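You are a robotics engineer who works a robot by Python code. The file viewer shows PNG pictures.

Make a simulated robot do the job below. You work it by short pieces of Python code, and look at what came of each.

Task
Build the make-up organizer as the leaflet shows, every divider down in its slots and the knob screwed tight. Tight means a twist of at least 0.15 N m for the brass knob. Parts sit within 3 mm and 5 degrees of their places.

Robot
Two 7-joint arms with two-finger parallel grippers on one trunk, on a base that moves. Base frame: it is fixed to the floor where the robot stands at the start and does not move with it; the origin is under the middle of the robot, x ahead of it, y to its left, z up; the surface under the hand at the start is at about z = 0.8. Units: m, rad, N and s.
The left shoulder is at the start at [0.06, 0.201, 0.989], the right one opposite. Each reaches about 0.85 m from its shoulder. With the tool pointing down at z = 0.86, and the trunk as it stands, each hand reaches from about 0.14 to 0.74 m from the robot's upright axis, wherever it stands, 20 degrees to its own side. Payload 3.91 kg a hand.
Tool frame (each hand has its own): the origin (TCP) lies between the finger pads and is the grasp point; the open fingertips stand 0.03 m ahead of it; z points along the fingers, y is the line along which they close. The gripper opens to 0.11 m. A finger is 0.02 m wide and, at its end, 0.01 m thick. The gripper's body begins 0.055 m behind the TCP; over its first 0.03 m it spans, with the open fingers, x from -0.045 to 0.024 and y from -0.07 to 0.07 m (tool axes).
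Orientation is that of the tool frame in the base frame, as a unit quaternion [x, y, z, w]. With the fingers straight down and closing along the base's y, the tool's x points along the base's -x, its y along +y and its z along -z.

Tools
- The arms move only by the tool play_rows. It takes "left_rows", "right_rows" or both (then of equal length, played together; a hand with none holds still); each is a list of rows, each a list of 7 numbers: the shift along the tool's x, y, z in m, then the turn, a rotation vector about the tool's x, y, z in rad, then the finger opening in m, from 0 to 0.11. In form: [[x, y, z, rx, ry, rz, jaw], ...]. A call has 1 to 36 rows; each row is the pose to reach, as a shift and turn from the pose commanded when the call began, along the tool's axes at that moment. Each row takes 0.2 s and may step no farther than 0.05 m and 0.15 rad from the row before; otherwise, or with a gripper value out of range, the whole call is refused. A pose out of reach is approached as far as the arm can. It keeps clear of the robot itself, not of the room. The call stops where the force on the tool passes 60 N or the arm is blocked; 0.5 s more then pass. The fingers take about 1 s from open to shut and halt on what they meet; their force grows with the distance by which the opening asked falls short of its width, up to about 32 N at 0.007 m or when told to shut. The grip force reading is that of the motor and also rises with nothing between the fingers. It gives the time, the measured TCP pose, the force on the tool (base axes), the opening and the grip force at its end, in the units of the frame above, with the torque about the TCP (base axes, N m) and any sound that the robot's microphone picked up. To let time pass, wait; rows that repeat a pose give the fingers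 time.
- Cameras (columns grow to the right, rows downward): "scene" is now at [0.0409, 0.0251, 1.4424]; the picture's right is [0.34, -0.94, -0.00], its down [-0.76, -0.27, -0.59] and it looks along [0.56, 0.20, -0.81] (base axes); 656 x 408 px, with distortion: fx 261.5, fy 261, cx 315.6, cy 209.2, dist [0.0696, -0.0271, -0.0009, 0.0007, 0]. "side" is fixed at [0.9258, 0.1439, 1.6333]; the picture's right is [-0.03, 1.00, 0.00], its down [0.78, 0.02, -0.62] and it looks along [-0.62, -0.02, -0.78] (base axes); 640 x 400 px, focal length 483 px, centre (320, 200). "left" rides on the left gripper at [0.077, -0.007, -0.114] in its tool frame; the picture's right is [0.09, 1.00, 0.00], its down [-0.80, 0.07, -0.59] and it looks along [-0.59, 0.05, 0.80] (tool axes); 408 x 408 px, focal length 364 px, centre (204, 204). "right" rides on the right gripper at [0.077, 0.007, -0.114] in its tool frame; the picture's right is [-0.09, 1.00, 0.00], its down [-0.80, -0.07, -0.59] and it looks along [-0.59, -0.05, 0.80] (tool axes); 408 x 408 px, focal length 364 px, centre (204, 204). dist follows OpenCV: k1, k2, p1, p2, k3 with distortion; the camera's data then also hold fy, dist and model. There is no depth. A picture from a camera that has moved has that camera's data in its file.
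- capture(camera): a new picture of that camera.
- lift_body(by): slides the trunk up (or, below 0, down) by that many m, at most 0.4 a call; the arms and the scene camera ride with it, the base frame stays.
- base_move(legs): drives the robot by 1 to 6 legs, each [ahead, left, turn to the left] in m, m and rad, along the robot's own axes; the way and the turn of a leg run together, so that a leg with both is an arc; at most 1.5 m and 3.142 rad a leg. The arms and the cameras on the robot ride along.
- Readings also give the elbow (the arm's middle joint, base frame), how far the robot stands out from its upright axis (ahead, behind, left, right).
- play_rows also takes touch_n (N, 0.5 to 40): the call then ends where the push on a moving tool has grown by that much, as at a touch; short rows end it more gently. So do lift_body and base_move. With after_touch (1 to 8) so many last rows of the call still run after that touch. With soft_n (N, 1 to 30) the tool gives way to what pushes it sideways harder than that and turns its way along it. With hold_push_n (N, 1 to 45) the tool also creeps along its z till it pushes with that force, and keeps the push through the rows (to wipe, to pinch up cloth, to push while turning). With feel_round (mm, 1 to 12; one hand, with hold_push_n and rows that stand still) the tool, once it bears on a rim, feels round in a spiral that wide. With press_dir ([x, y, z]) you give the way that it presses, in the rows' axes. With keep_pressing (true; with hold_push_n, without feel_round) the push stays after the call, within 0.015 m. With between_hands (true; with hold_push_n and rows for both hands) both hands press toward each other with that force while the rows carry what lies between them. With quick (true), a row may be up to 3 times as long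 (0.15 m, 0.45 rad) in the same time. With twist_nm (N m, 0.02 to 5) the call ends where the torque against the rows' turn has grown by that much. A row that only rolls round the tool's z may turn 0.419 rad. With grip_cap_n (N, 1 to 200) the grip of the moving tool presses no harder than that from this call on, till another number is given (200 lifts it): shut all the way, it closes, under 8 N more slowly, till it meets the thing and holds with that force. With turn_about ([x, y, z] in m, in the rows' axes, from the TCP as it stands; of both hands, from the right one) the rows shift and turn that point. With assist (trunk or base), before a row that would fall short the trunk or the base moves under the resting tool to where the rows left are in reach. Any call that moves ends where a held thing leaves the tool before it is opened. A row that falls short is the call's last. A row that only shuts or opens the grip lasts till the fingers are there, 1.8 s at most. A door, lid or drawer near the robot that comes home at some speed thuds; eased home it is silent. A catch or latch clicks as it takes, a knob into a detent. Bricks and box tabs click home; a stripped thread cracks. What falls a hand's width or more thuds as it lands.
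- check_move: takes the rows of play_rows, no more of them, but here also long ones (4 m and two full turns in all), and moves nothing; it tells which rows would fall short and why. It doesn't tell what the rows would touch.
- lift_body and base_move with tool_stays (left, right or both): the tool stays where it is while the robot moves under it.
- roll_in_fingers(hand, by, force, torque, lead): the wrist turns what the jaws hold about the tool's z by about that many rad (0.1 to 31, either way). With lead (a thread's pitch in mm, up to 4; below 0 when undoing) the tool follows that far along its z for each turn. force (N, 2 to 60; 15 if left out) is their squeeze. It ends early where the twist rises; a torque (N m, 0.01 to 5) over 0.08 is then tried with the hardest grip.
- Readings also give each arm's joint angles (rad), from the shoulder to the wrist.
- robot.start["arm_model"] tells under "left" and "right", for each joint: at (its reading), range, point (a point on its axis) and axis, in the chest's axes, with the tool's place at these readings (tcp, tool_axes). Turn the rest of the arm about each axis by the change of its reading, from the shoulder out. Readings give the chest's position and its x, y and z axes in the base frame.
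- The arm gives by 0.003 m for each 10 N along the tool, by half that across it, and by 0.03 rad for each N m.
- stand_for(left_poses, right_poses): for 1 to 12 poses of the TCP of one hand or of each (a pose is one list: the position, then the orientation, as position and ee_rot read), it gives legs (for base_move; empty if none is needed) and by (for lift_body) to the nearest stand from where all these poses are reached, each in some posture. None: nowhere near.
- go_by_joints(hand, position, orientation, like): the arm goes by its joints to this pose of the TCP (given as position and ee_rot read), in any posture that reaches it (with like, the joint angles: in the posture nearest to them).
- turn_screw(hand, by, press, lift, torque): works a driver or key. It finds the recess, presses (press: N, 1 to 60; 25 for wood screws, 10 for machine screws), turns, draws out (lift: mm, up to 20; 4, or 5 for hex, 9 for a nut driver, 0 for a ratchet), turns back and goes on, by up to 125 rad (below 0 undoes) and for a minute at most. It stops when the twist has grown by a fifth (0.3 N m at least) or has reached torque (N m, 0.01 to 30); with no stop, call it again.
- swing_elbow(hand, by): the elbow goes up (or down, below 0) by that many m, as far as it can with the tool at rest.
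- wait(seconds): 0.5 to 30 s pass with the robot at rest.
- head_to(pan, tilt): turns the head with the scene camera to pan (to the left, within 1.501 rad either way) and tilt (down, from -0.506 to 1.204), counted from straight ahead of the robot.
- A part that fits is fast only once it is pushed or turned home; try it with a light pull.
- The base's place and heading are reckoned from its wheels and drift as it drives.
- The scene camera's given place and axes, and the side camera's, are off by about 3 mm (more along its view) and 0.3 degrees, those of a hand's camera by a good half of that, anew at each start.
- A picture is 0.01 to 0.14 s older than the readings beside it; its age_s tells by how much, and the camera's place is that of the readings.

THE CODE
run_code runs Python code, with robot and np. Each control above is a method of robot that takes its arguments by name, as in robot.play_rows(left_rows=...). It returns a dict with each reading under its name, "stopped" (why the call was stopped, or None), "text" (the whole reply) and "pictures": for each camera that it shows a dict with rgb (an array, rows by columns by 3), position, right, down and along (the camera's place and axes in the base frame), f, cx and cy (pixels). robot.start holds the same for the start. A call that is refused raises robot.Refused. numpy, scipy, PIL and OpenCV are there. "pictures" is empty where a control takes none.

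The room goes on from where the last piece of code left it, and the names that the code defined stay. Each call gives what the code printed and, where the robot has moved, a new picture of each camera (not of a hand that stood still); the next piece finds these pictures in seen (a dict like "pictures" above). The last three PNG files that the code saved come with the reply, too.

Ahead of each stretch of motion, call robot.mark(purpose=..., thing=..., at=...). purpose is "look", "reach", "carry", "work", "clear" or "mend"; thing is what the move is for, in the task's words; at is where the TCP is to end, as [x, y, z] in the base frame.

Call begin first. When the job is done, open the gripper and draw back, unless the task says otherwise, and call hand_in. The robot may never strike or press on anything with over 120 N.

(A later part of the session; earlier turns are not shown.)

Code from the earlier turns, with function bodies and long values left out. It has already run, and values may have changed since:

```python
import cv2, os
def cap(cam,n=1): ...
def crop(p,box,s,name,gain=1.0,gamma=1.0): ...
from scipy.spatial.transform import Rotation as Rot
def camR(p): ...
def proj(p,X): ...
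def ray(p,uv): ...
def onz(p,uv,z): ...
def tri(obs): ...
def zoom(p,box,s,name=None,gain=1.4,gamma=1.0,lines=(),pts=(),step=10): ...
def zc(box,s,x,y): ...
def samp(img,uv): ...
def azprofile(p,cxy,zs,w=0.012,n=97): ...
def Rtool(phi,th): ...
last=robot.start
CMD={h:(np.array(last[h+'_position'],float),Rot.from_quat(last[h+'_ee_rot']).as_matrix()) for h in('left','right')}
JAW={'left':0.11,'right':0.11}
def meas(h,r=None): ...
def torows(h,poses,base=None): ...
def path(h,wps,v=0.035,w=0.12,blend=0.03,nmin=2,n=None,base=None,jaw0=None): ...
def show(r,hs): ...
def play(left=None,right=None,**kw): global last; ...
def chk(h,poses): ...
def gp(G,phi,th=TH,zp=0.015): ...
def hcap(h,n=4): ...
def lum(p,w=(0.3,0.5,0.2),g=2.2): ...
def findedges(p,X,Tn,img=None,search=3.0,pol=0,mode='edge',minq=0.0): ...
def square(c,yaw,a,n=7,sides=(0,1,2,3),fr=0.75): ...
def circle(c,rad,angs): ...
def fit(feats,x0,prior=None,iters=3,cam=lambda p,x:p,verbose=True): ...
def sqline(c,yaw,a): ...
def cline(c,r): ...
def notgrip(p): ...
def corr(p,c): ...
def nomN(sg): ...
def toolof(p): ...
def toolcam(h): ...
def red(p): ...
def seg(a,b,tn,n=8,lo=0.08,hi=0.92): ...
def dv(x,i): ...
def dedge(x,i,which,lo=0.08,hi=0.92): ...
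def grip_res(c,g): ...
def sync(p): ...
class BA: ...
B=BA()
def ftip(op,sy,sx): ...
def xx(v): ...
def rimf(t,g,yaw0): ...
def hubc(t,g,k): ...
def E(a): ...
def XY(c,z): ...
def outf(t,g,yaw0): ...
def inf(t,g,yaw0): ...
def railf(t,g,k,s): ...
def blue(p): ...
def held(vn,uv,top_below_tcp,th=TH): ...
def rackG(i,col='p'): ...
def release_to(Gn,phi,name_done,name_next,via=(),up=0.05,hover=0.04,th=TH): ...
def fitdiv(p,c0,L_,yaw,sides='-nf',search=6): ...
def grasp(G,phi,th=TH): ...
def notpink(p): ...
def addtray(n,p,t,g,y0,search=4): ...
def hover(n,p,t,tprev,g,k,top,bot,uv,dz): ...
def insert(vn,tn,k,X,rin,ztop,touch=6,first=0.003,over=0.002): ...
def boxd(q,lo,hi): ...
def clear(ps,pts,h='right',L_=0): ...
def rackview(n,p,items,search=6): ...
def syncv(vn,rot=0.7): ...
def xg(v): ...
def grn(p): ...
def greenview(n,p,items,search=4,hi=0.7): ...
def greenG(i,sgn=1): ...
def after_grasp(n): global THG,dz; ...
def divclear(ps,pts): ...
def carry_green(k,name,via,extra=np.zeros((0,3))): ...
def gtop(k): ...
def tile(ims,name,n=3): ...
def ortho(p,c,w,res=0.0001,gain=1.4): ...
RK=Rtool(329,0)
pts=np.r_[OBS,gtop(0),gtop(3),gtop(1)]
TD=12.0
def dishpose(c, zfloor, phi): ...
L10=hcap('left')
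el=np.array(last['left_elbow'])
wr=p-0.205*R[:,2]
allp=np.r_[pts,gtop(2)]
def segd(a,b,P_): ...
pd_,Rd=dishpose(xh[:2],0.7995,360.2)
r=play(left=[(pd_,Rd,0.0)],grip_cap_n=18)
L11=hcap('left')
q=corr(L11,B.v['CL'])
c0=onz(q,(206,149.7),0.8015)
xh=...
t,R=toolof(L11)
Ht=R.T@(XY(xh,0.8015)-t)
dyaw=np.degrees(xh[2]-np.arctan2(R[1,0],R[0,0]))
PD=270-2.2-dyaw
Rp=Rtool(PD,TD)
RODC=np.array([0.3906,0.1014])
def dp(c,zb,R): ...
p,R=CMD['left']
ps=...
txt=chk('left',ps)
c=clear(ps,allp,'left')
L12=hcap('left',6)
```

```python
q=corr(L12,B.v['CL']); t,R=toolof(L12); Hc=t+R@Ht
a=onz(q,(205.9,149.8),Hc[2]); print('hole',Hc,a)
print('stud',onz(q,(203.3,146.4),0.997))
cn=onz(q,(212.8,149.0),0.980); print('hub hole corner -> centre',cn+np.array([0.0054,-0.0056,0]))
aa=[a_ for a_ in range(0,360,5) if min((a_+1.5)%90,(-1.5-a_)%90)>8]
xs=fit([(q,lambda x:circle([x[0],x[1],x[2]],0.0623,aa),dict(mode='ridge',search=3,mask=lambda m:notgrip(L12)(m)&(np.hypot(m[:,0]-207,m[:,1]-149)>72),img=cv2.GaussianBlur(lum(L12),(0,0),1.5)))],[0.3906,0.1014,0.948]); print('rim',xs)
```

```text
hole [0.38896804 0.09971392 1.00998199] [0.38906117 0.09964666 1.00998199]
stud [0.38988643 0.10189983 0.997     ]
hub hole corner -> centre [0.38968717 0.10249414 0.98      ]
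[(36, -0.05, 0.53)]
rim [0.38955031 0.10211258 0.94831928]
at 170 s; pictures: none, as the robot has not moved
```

```python
p,R=CMD['left']; pn=p+[0.0006,0.0023,0]
ps=[(p+(pn-p)*0.7-[0,0,0.001],R,0)]+[(pn-[0,0,d],R,0) for d in np.linspace(0.003,0.0295,10)]
r=play(left=ps,touch_n=5)
if r['stopped']: CMD['left']=(XY(pn,r['left_position'][2]),R)
L13=hcap('left',6); t,Rt=toolof(L13); print((t+Rt@Ht), r['left_position'][2]-L11['tcp'][2])
zoom(L13,(80,30,330,230),5,'a.png'); zoom(L13,(175,120,235,180),16,'b.png',gain=1.8)
```

```text
t 172.6 stopped: None []
left [0.3896 0.1069 1.0136] err mm [-2.  -2.2  1.1] rot err deg [ 0.55 -0.07 -0.08] F [-0.7, -0.9, 0.9] T [-0.05, 0.02, -0.02] open 0.0575 grip 19.2 q [-1.012, 0.284, -0.773, 1.801, 0.059, 1.18, 1.756]
chest [0.0016, -0.0007, 0.9888] [0.0002, -0.0006, -0.003]
[0.39116371 0.10263936 0.98208082] 0.18000000000000005
at 173 s; pictures: scene, left, side, a.png, b.png
```

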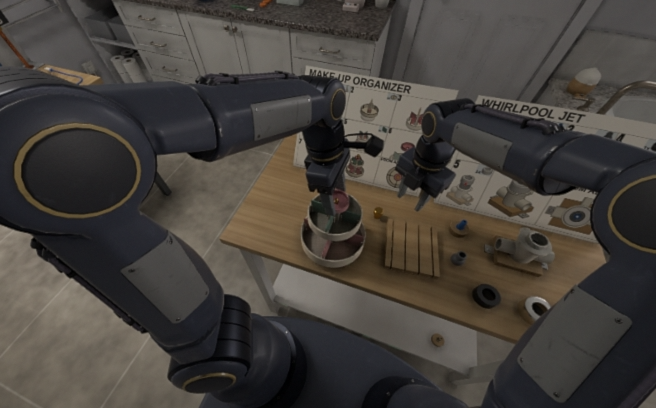

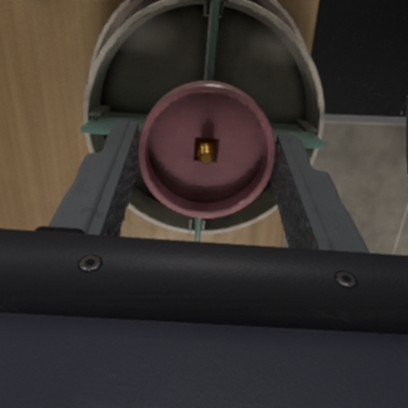

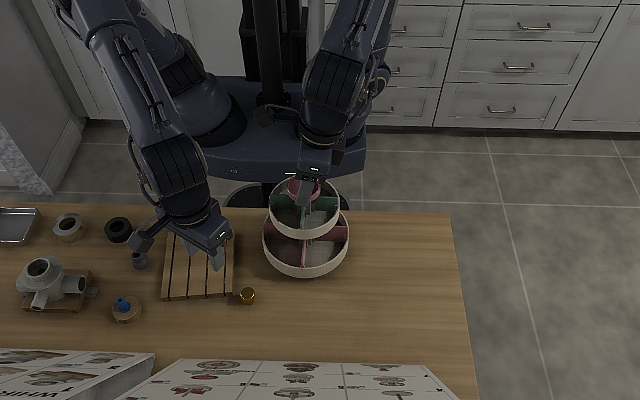

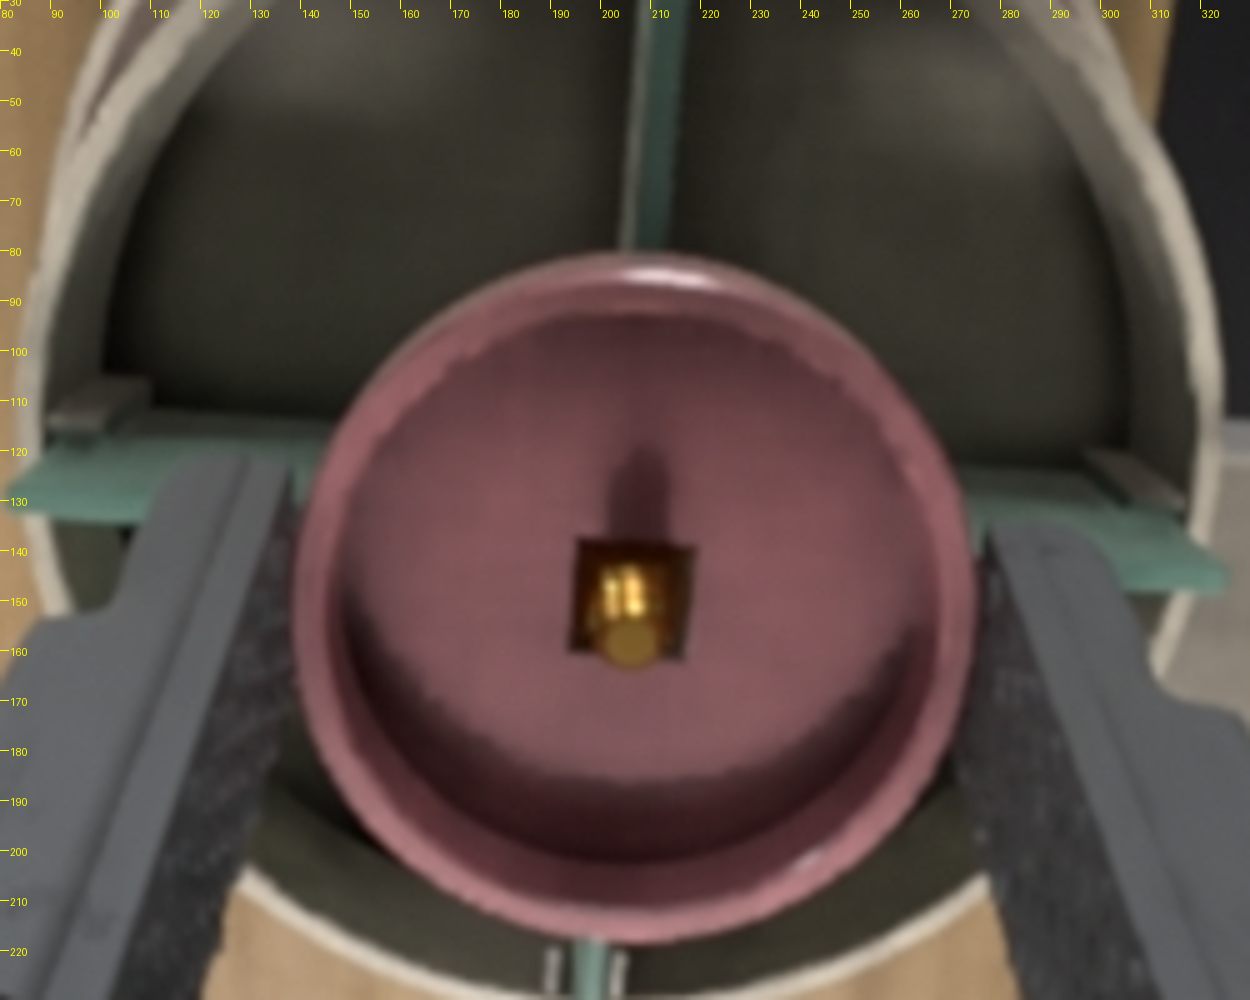

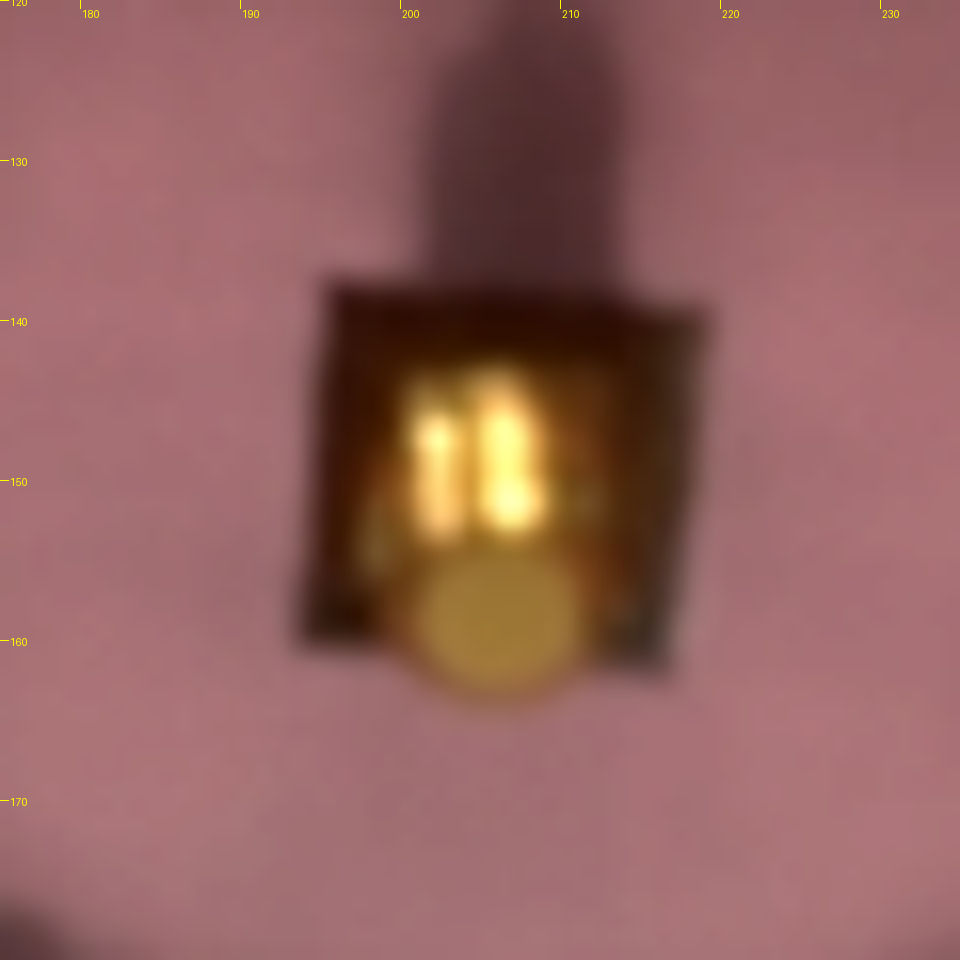

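```python
p,R=CMD['left']; PARK=np.array([0.42,0.38,1.09])
robot.mark(purpose='clear',thing='pink dish',at=list(map(float,PARK)))
JAW['left']=0.078
play(left=[(p,R,0.078)]+path('left',[(p+[0,0.012,0.055],R,0.078),(PARK,R,0.078)],v=0.028,blend=0.02),grip_cap_n=200)
Sd14=cap('side',3); zoom(Sd14,(255,165,355,285),9,'c.png')
R33=hcap('right')
KN=np.array([0.516,0.0015,0.832]); pk=KN+[0,0,0.016]
robot.mark(purpose='reach',thing='brass knob',at=list(map(float,pk)))
ps=path('right',[(pk+[0,0,0.06],RK,0.042),(pk+[0,0,0.03],RK,0.042)],v=0.02,blend=0.02)
c=clear(ps+[(pk,RK,0.042)],allp); print(c); assert min(v[0] for v in c.values())>0.02
play(right=ps); R34=hcap('right')
zoom(corr(R34,B.v['CR']),(120,50,290,200),6,'a.png',lines=[cline(KN,0.0125)])
ortho(corr(R34,B.v['CR']),KN,0.02,0.00005).save('b.png')
```

```text
t 176.4 stopped: None []
left [0.4197 0.3768 1.0918] err mm [-0.3 -3.2  1.8] rot err deg [ 0.47  0.01 -0.09] F [-0.9, 0.3, 0.8] T [0.03, 0.02, -0.03] open 0.0778 grip 0.1 q [-0.475, 0.278, -0.991, 1.297, 0.098, 1.627, 1.042]
chest [0.0018, -0.0001, 0.9883] [0.0002, -0.0006, -0.003]
{'body': (np.float64(0.038), 9), 'wrist': (np.float64(0.046), 9), 'cam': (np.float64(0.147), 9), 'fing': (np.float64(0.061), 6)}
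t 178.5 stopped: None []
right [0.5164 0.0031 0.88  ] err mm [0.4 1.6 2. ] rot err deg [-0.31 -0.27 -0.1 ] F [0.1, 0.9, 0.3] T [0.02, 0.01, -0.01] open 0.044 grip 0.0 q [-0.463, 0.88, -0.003, 1.358, -0.356, 1.087, -1.943]
chest [0.002, 0.0008, 0.9874] [0.0002, -0.0006, -0.003]
at 178 s; pictures: scene, right, left, side, c.png, a.png, b.png
```

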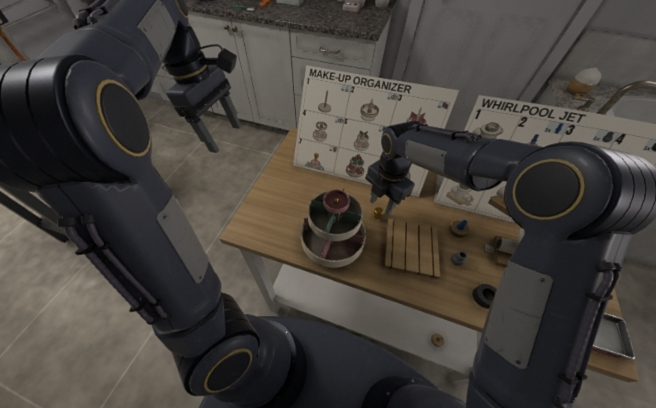

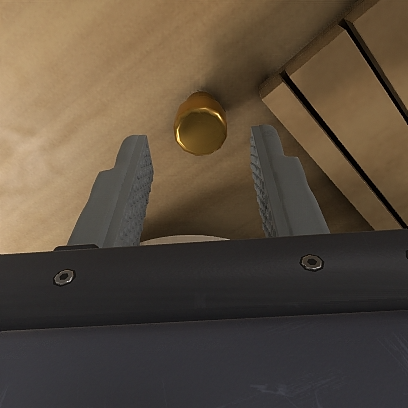

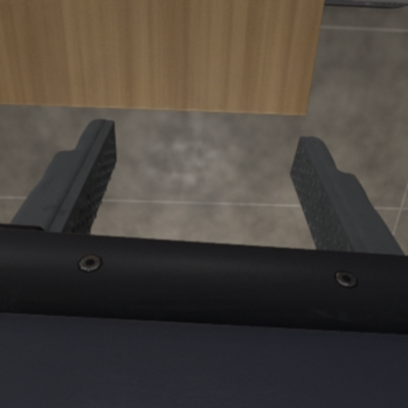

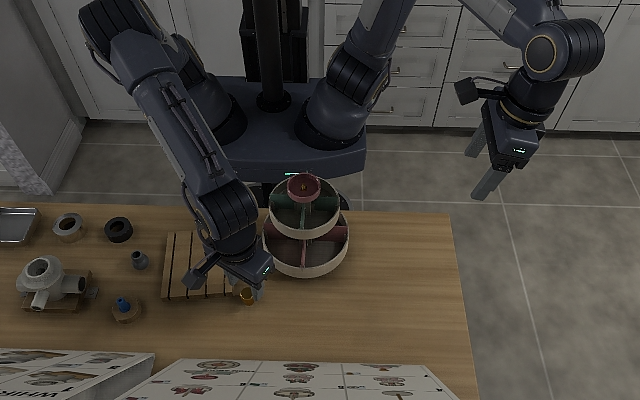

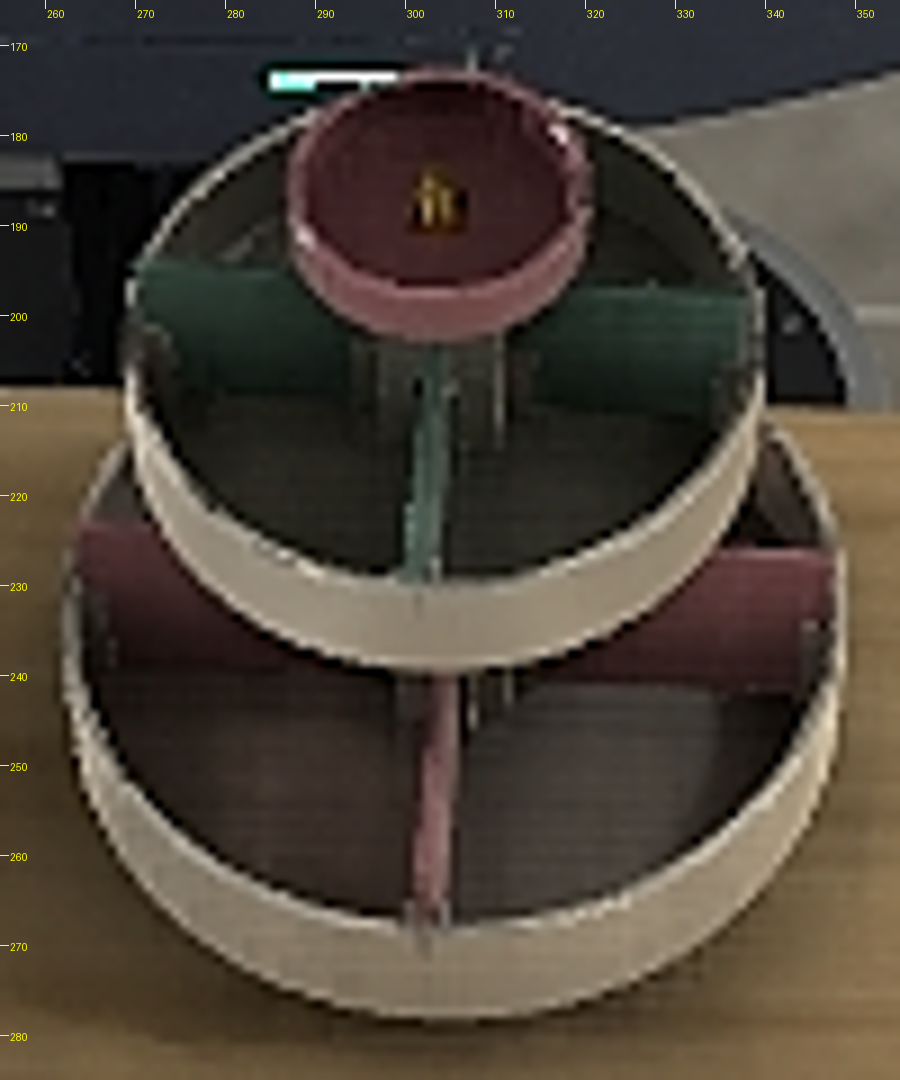

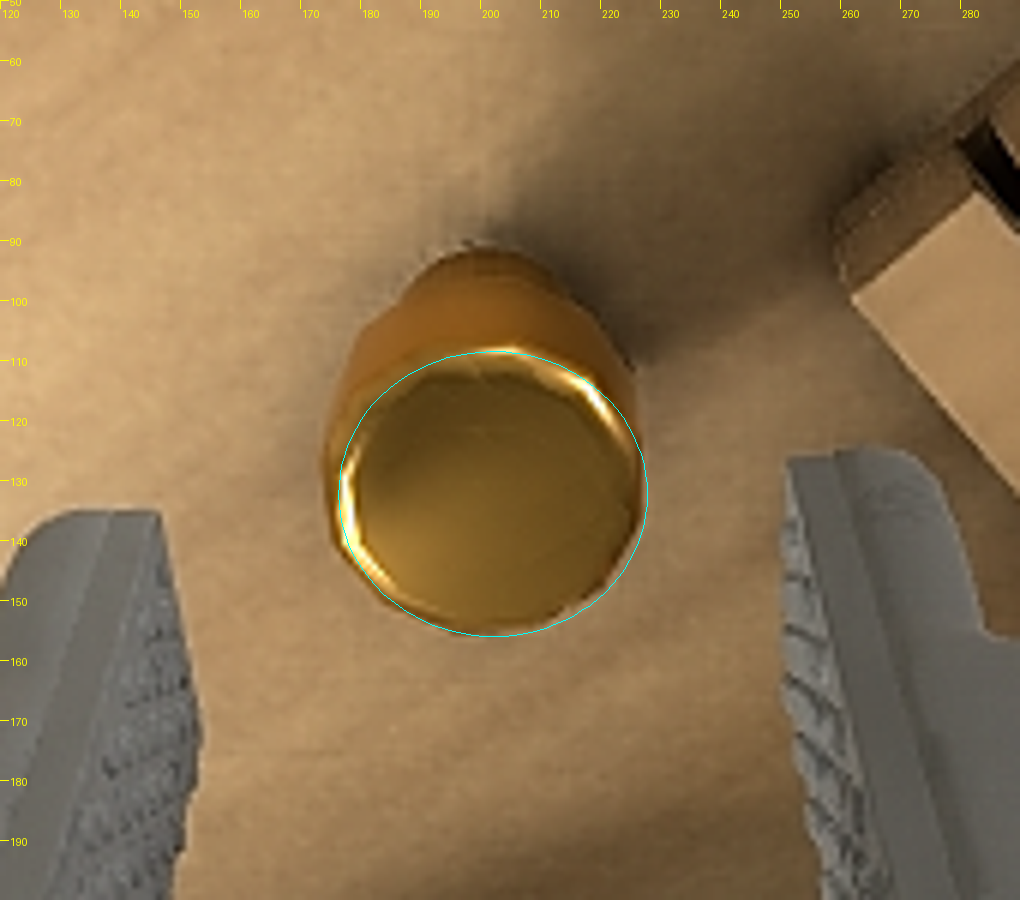

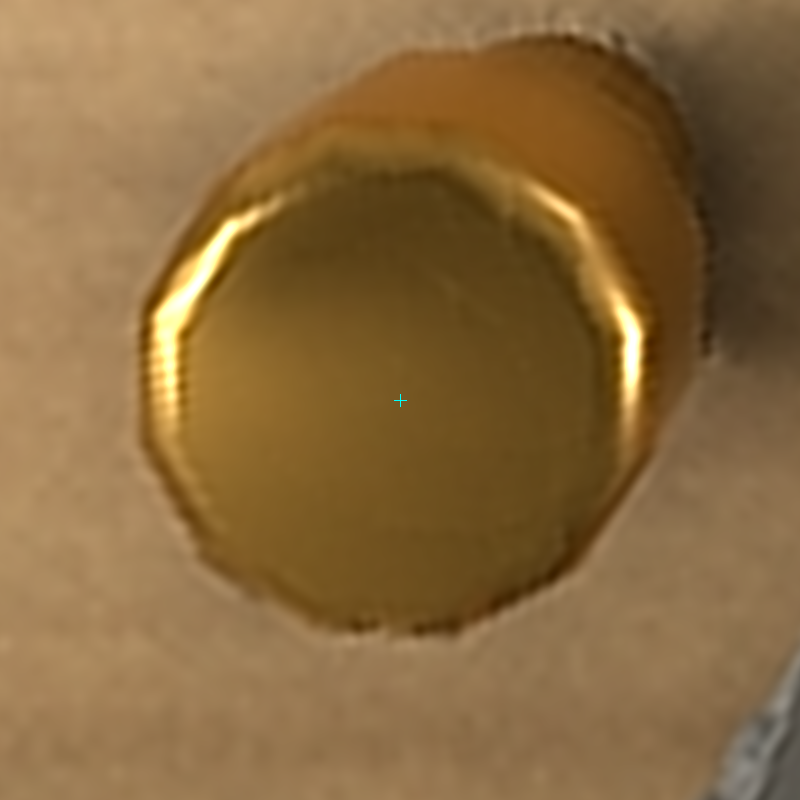

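```python
t,R=toolof(R34); print(t,np.degrees(Rot.from_matrix(R@RK.T).as_rotvec()))
CMD['right']=(t,Rot.from_matrix([R,R34['R']]).mean().as_matrix())
KN=np.array([0.5163,0.0016,0.832]); pk=KN+[0,0,0.0155]; RK=Rtool(329.7,0)
ps=path('right',[(pk,RK,0.038)],v=0.012)
r=play(right=ps+[(pk,RK,0.0)])
R35=hcap('right'); print(toolof(R35)[0]-pk)
ortho(corr(R35,B.v['CR']),XY(toolof(R35)[0],0.832),0.02,0.00005).save('c.png')
assert 0.022<r['right_opening']<0.028
RODC=np.array([0.3906,0.1016]); ph=XY(RODC,1.008+0.048)
ps=path('right',[(pk+[0,0,0.07],RK,0),(np.array([0.48,0.03,1.075]),RK,0),(ph+[0,0,0.03],RK,0),(ph,RK,0)],v=0.026,blend=0.02)
txt=chk('right',ps); c=clear(ps,allp); print(len(ps),txt,c); assert 'every row' in txt
robot.mark(purpose='carry',thing='brass knob',at=list(map(float,XY(RODC,1.043))))
r=play(right=ps); print([l for l in r['text'].split('\n') if 'allow' in l])
R36=hcap('right'); print(toolof(R36)[0]-ph)
zoom(R36,(60,0,340,220),5,'a.png'); zoom(R36,(165,75,235,175),11,'b.png')
```

```text
[0.51602593 0.00242947 0.87985001] [-0.13647308 -0.22100364 -0.28387152]
t 180.2 stopped: None []
right [0.5163 0.0027 0.8472] err mm [ 0.   1.1 -0.3] rot err deg [0.06 0.22 0.28] F [-0.3, -0.5, 0.1] T [-0.06, 0.01, -0.04] open 0.0256 grip 32.2 q [-0.452, 0.932, -0.024, 1.379, -0.349, 1.014, -1.967]
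chest [0.002, 0.0008, 0.9877] [0.0002, -0.0006, -0.003]
[-0.00062954  0.0003685  -0.00184019]
17 every row is in reach {'body': (np.float64(0.037), 0), 'wrist': (np.float64(0.046), 0), 'cam': (np.float64(0.147), 0), 'fing': (np.float64(0.024), 17)}
t 184.0 stopped: None []
right [0.3891 0.0995 1.0551] err mm [-1.5 -2.1 -0.9] rot err deg [0.03 0.11 0.28] F [-0.3, 0.1, -0.6] T [0.01, 0.0, 0.01] open 0.0256 grip 31.9 q [-0.81, 0.663, 0.07, 1.283, -0.264, 1.475, -1.682]
chest [0.0019, 0.0015, 0.9889] [0.0002, -0.0006, -0.003]
["right joints allow a turn about the tool's z of: [5.585, -1.571]"]
[-0.00215287 -0.00097819 -0.00086662]
at 184 s; pictures: scene, right, side, c.png, a.png, b.png
```

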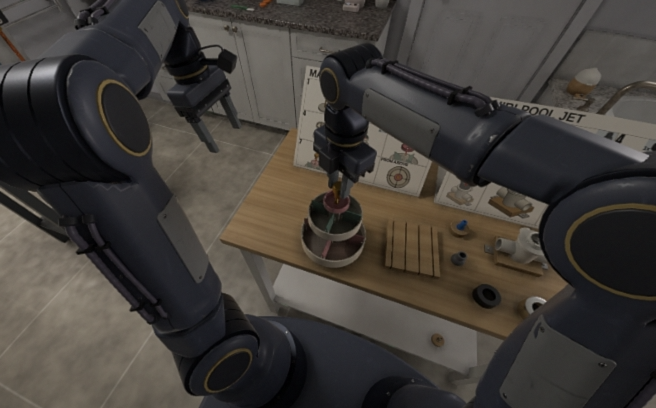

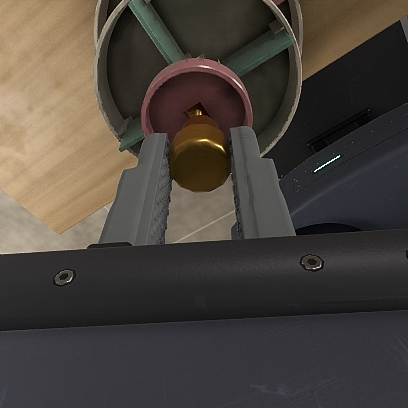

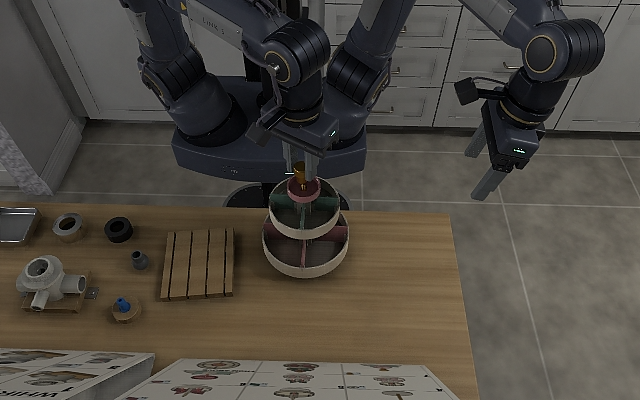

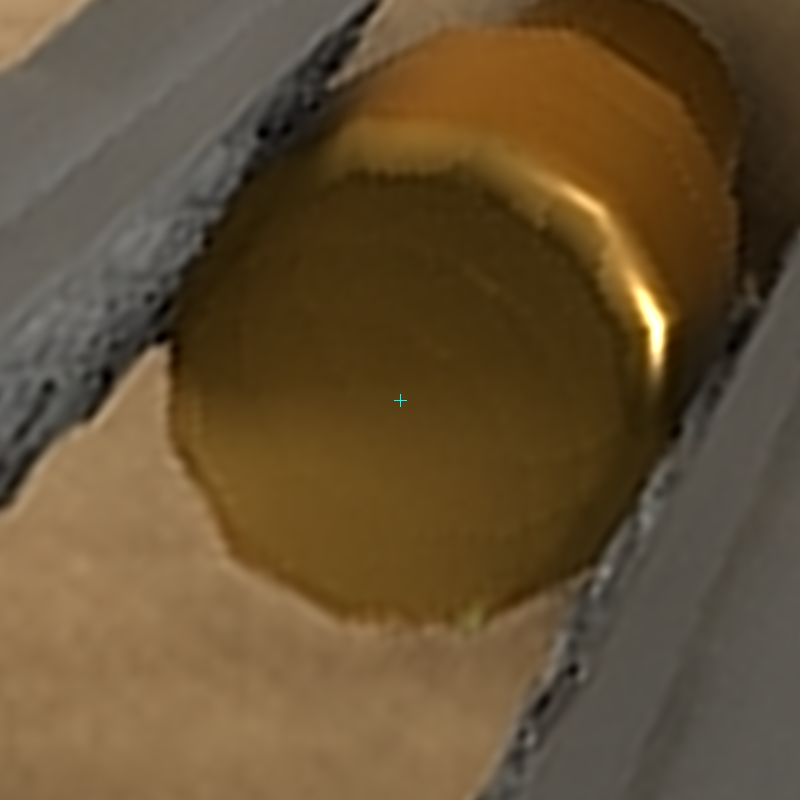

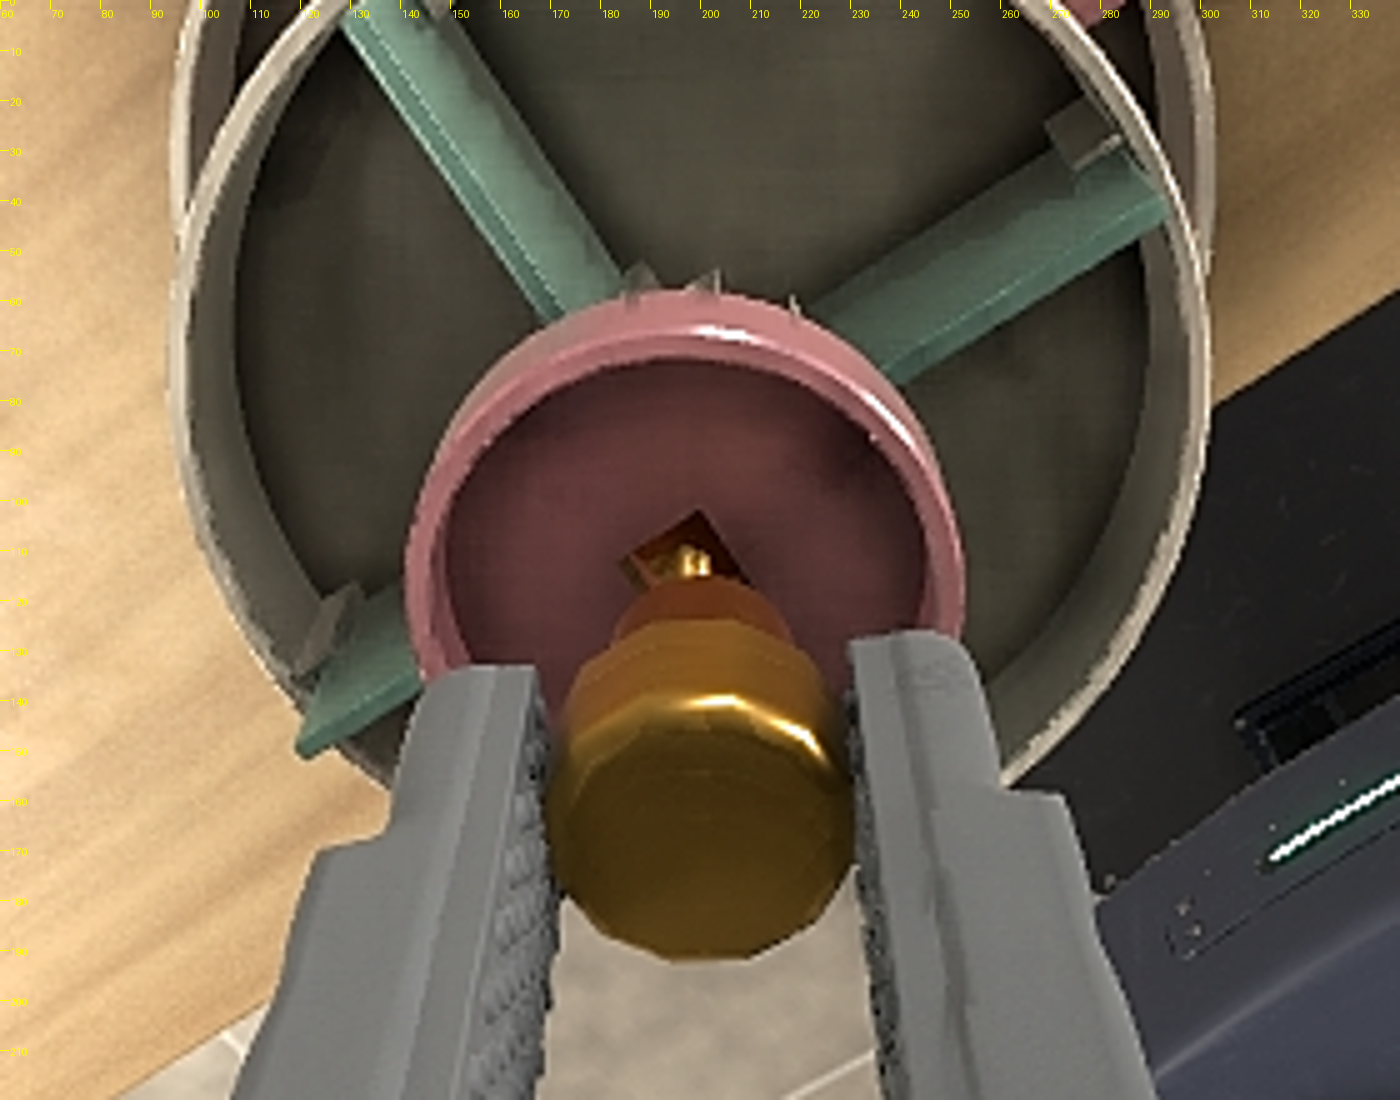

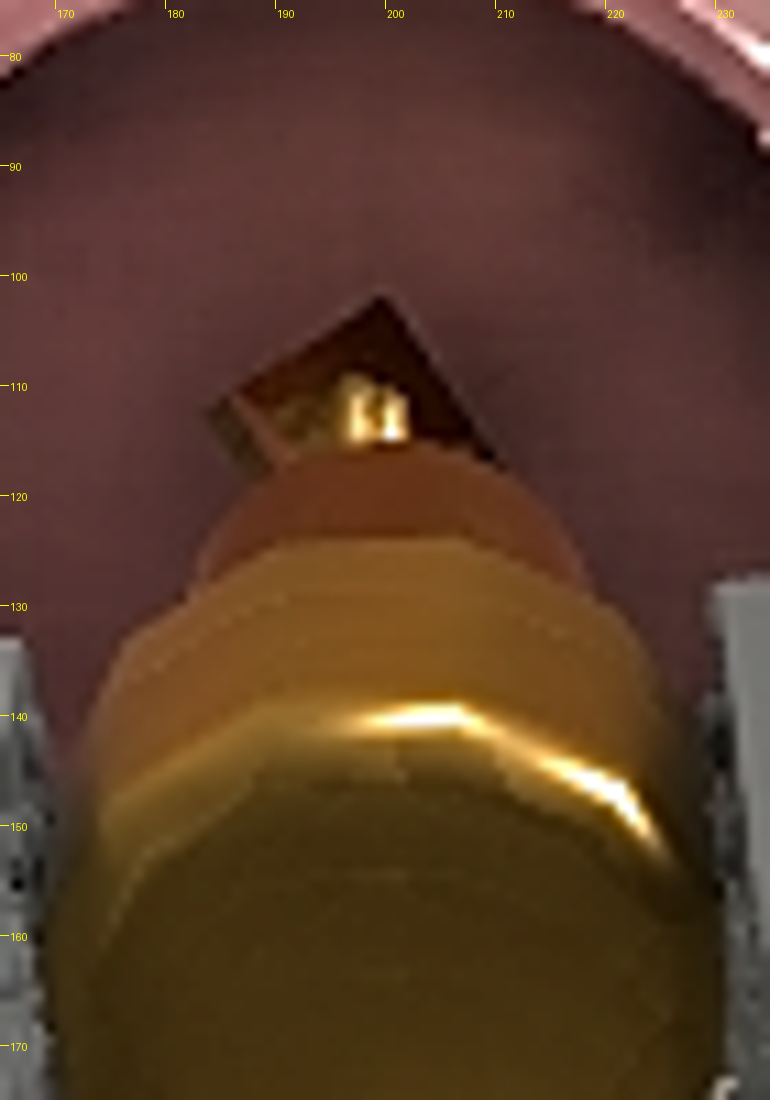

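```python
q=corr(R36,B.v['CR']); t,R=toolof(R36); mk=notgrip(R36)
# dish size from the held views
qd=corr(L13,B.v['CL']); td,Rd_=toolof(L13); Hc=td+Rd_@Ht
xi=fit([(corr(L11,B.v['CL']),lambda x:circle([x[0],x[1],0.8125],x[2],range(0,360,6)),dict(pol=1,search=5,minq=0.004))],[*xh[:2],0.026]); print('dish inner',xi)
notk=lambda m:mk(m)&(np.hypot(m[:,0]-200,m[:,1]-160)>40)
xs=fit([(q,lambda x:circle([x[0],x[1],x[2]],0.0623,aa),dict(mode='ridge',search=4,mask=lambda m:notk(m)&(m[:,1]<150),img=cv2.GaussianBlur(lum(R36),(0,0),1.5)))],[0.3906,0.1014,0.948]); print('rim',xs)
zo=xs[2]-0.948
for z in(0.993,0.994,0.995):
    print(z,fit([(q,lambda x:circle([x[0],x[1],z+zo],x[2],range(0,360,5)),dict(pol=1,search=4,mask=notk))],[0.3906,0.1014,0.026]))
c1_,c2_=onz(q,(199.8,101.5),0.983+zo),onz(q,(183.5,112.3),0.983+zo); print(c1_,c2_,np.linalg.norm(c1_-c2_),np.degrees(np.arctan2(*(c2_-c1_)[[1,0]])),(c1_+c2_)/2-[0.0054,0,0])
def gon(c,yaw,a,ks):
    X=[];Tn=[]
    for k in ks:
        e=E(np.degrees(yaw)+30*k); tt=np.array([-e[1],e[0],0])
        for u in np.linspace(-0.0022,0.0022,4): qq=np.array(c)+a*e+u*tt; X.append([qq,qq+1e-4*tt]); Tn.append(e)
    return np.array(X),np.array(Tn)
for dzk in(0.0155,0.0165,0.0175):
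    xk=fit([(q,lambda x:gon([x[0],x[1],t[2]-dzk],x[2],x[3],[4,5,6,7,8]),dict(pol=1,search=3,img=R36['rgbf'][...,2]))],[t[0],t[1],np.radians(329.7),0.013]); print(dzk,xk,np.round(R.T@(XY(xk,t[2]-dzk)-t)*1000,2))
print('top centre',R.T@(onz(q,(199.6,168.5),t[2]-0.015)-t),'tcp',t,'knob bottom on axis',t+0.0475*R[:,2])
```

```text
[(54, -0.02, 0.54)]
dish inner [0.57755617 0.1653385  0.02592054]
[(22, -0.04, 0.41)]
rim [0.39018525 0.10147534 0.94871274]
[(33, 0.11, 0.92)]
0.993 [0.38910747 0.10124619 0.02703355]
[(33, 0.12, 0.91)]
0.994 [0.38967239 0.10090482 0.02679045]
[(33, 0.13, 0.92)]
0.995 [0.39001806 0.10064636 0.02664843]
[0.39452721 0.09696554 0.98371274] [0.39472598 0.10759208 0.98371274] 0.010628400014885405 88.92842737345393 [0.38922659 0.10227881 0.98371274]
[(20, -0.05, 0.38)]
0.0155 [0.38896202 0.10020185 5.74823577 0.01288857] [ 0.72  0.11 15.5 ]
[(20, -0.05, 0.38)]
0.0165 [0.38848157 0.10055454 5.74639227 0.01298428] [ 0.13  0.04 16.5 ]
[(20, -0.05, 0.37)]
0.0175 [0.38800207 0.10090972 5.7498385  0.01308137] [-0.45 -0.02 17.5 ]
top centre [ 0.00008656 -0.00018243  0.01499979] tcp [0.38844713 0.10062181 1.05513338] knob bottom on axis [0.38827392 0.10072875 1.00763382]
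at 184 s; pictures: none, as the robot has not moved
```

```python
p,R=CMD['right']; pn=p+[0.0013,0.0007,0]
ps=[(pn-[0,0,d],R,0) for d in np.arange(0.002,0.0225,0.002)]
r=play(right=ps,touch_n=4); print(r['text'][:200])
if r['stopped']: CMD['right']=(XY(pn,r['right_position'][2]),R)
R37=hcap('right'); t,Rt=toolof(R37); print(t,'knob bottom',t+0.0475*Rt[:,2])
def rimfit(P_):
    q=corr(P_,B.v['CR']); mk=notgrip(P_); t,Rt=toolof(P_)
    xs=fit([(q,lambda x:circle([x[0],x[1],x[2]],0.0623,aa),dict(mode='ridge',search=4,mask=lambda m:mk(m)&notpink(P_)(m)&(m[:,1]<175),img=cv2.GaussianBlur(lum(P_),(0,0),1.5)))],[0.3906,0.1014,0.948])
    print('rim',xs,'knob bottom rel. to rim centre mm',np.round((t+0.0475*Rt[:,2]-xs)*1000,1)); return xs
rimfit(R37)
zoom(R37,(60,0,340,220),5,'a.png'); zoom(cap('side',3),(275,150,335,215),14,'b.png',gain=1.8); zoom(cap('scene',3),(315,175,360,220),20,'c.png',gain=1.8)
```

```text
t 186.1 stopped: stopped in row 8 (right hand): the force on the tool changed by as much as was asked; the commanded pose now lies on the row's line, as far along as the tool got []
right [0.3902 0.1013 1.0416] err mm [-1.7 -1.   7.6] rot err deg [0.2  0.3  0.17] F [-1.3, 0.6, -1.5] T [0.01, 0.09, 0.0] open 0.0256 grip 31.6 q [-0.801, 0.672, 0.072, 1.307, -0.265, 1.44, -1.681]
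chest [0.0017, 0.0017, 0.9889] [0.0002, -0.0006, -0.003]
CMD resynced
time: 186.1
left_position: [0.4195, 0.3767, 1.0916]
left_ee_rot: [-0.687, 0.72, -0.069, -0.073]
left_wrist_force: [0.6, 0.2, -1.0]
left_torque: [-0.02, 0.0, 0.01]
left_opening: 0.0778
left_finger_forc
[0.38976609 0.10067655 1.04111701] knob bottom [0.38955221 0.10081387 0.99361769]
[(24, 0.02, 0.82)]
rim [0.39067296 0.10064847 0.94932939] knob bottom rel. to rim centre mm [-1.1  0.2 44.3]
at 186 s; pictures: scene, right, side, a.png, b.png, c.png
```

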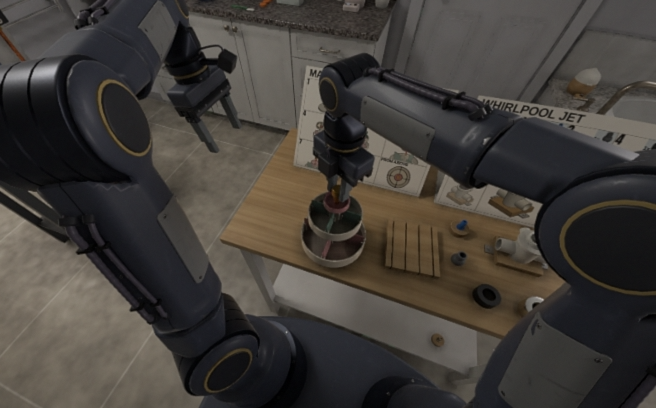

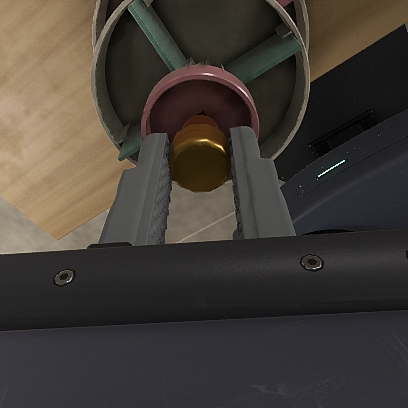

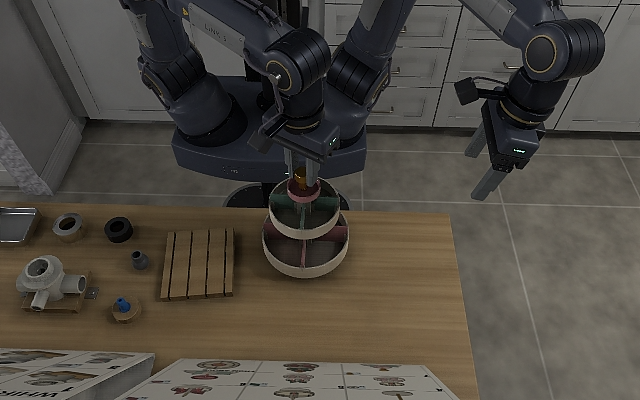

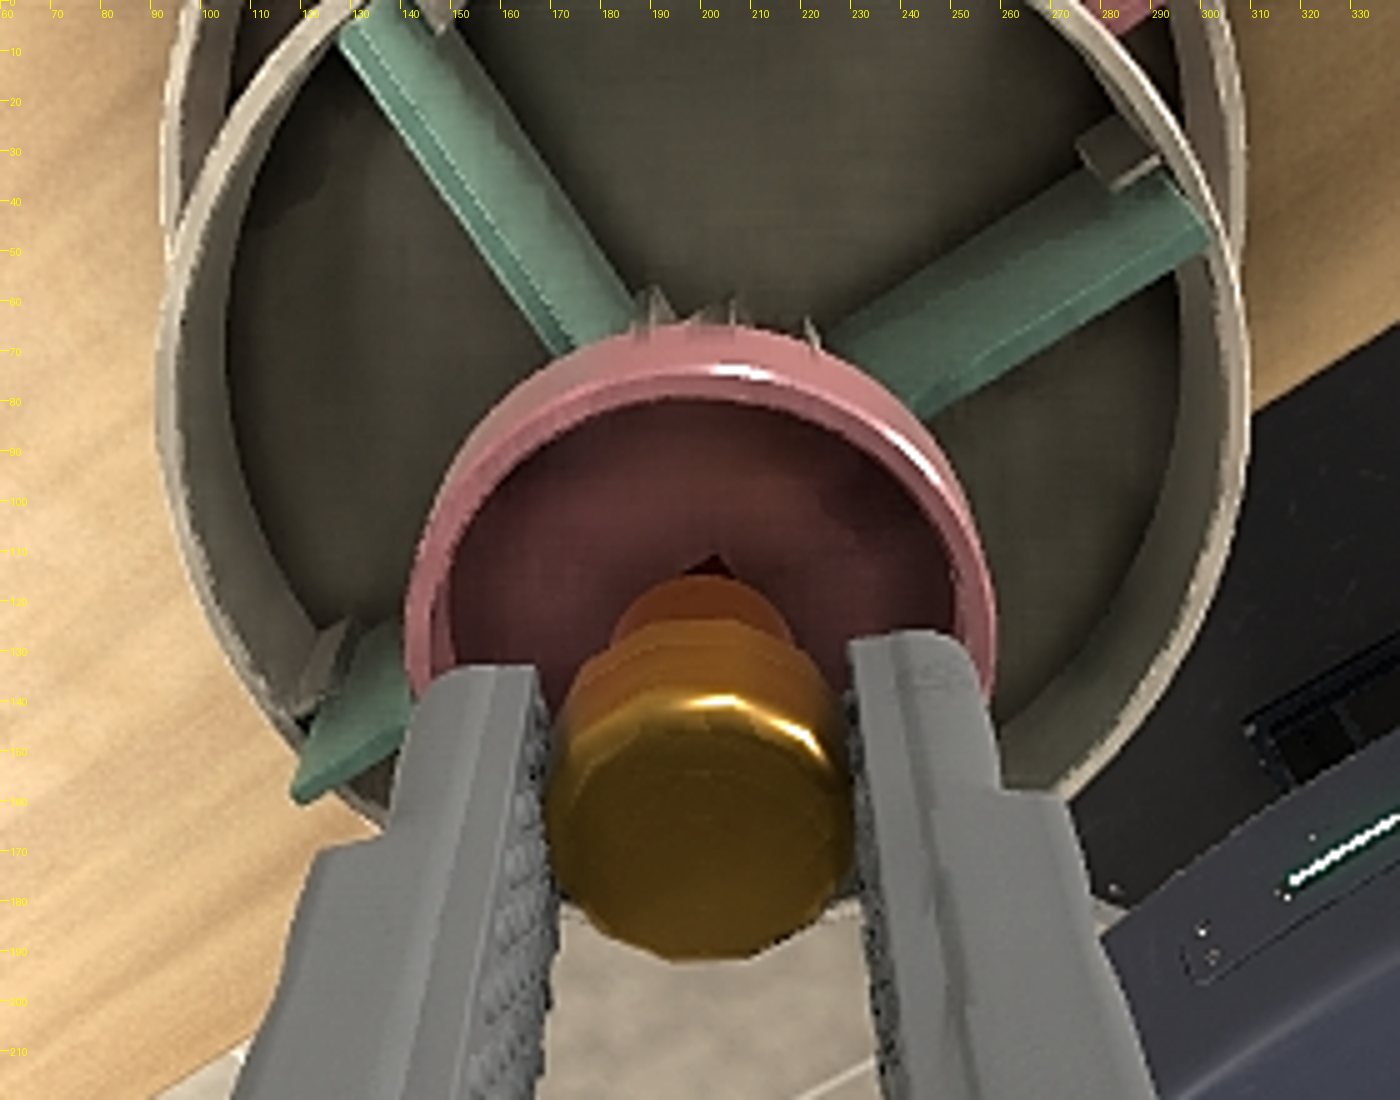

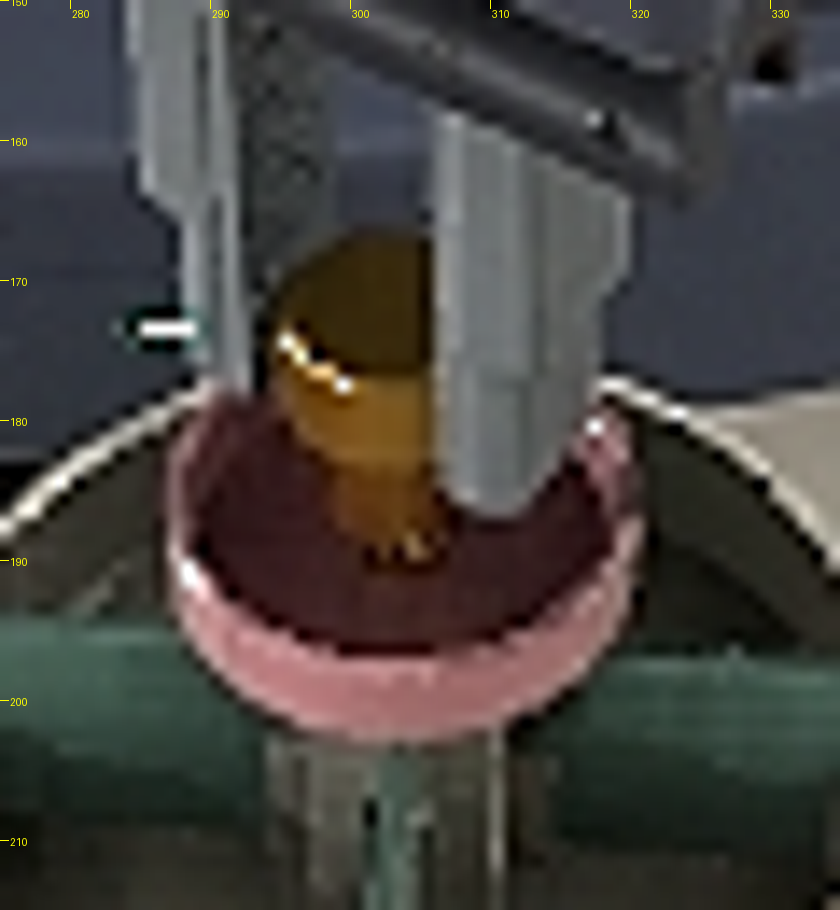

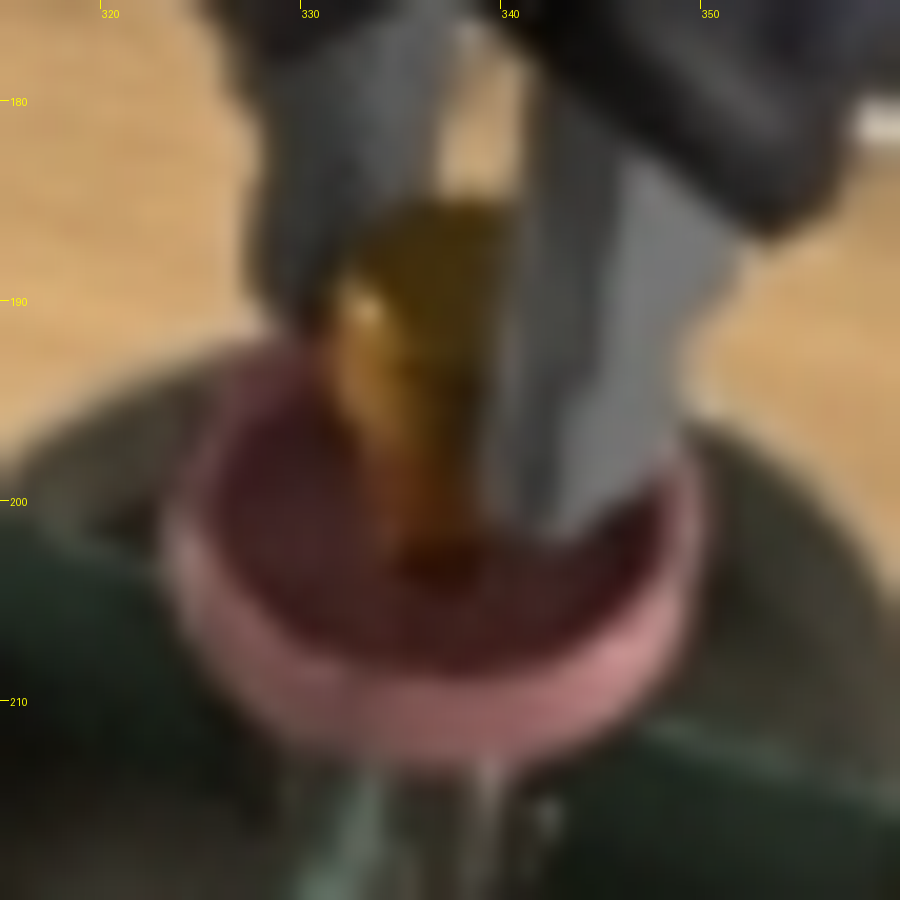

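```python
robot.mark(purpose='work',thing='brass knob',at=[0.3905,0.1012,1.031])
rows=[[0,0,0,0,0,float(a),0] for a in np.linspace(0,np.pi,13)[1:]]
r=robot.play_rows(right_rows=rows,hold_push_n=5,twist_nm=0.12); last=r
print(r['text'])
R38=hcap('right'); print(toolof(R38)[0]); rimfit(R38)
zoom(R38,(60,0,340,220),5,'a.png')
```

```text
time: 189.0
left_position: [0.4194, 0.3765, 1.0917]
left_ee_rot: [-0.687, 0.72, -0.069, -0.073]
left_wrist_force: [0.3, 0.6, 0.9]
left_torque: [-0.05, 0.0, -0.02]
left_opening: 0.0778
left_finger_force: 0.2
left_joint angles: [-0.476, 0.279, -0.991, 1.299, 0.098, 1.623, 1.044]
left_elbow: [0.1406, 0.273, 1.3073]
right_position: [0.3899, 0.1013, 1.0347]
right_ee_rot: [0.263, 0.965, 0.003, -0.003]
right_wrist_force: [-2.8, 0.8, 3.2]
right_torque: [-0.01, 0.04, 0.02]
right_opening: 0.0256
right_finger_force: 32.1
right_joint angles: [-1.18, 0.74, -0.576, 1.328, 0.119, 1.391, 1.185]
right_elbow: [0.1474, -0.0868, 1.2952]
right joints allow a turn about the tool's z of: [2.443, -4.712]
trunk travel left (down, up): [-0.433, 0.157]
robot x, y, heading: [0.0002, -0.0006, -0.003]
stands out: [0.477, 0.287, 0.475, 0.292]
chest position: [0.0016, 0.0009, 0.9885]
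chest axes: [[1.0, 0.0, -0.0011], [0.0, 1.0, -0.0013], [0.0011, 0.0013, 1.0]]
head pan, tilt: [0.342, 0.939]
[0.39119835 0.10118592 1.03443483]
[(27, 0.04, 0.58)]
rim [0.3897411  0.10313423 0.94989038] knob bottom rel. to rim centre mm [ 1.3 -1.6 37. ]
at 189 s; pictures: scene, right, side, a.png
```

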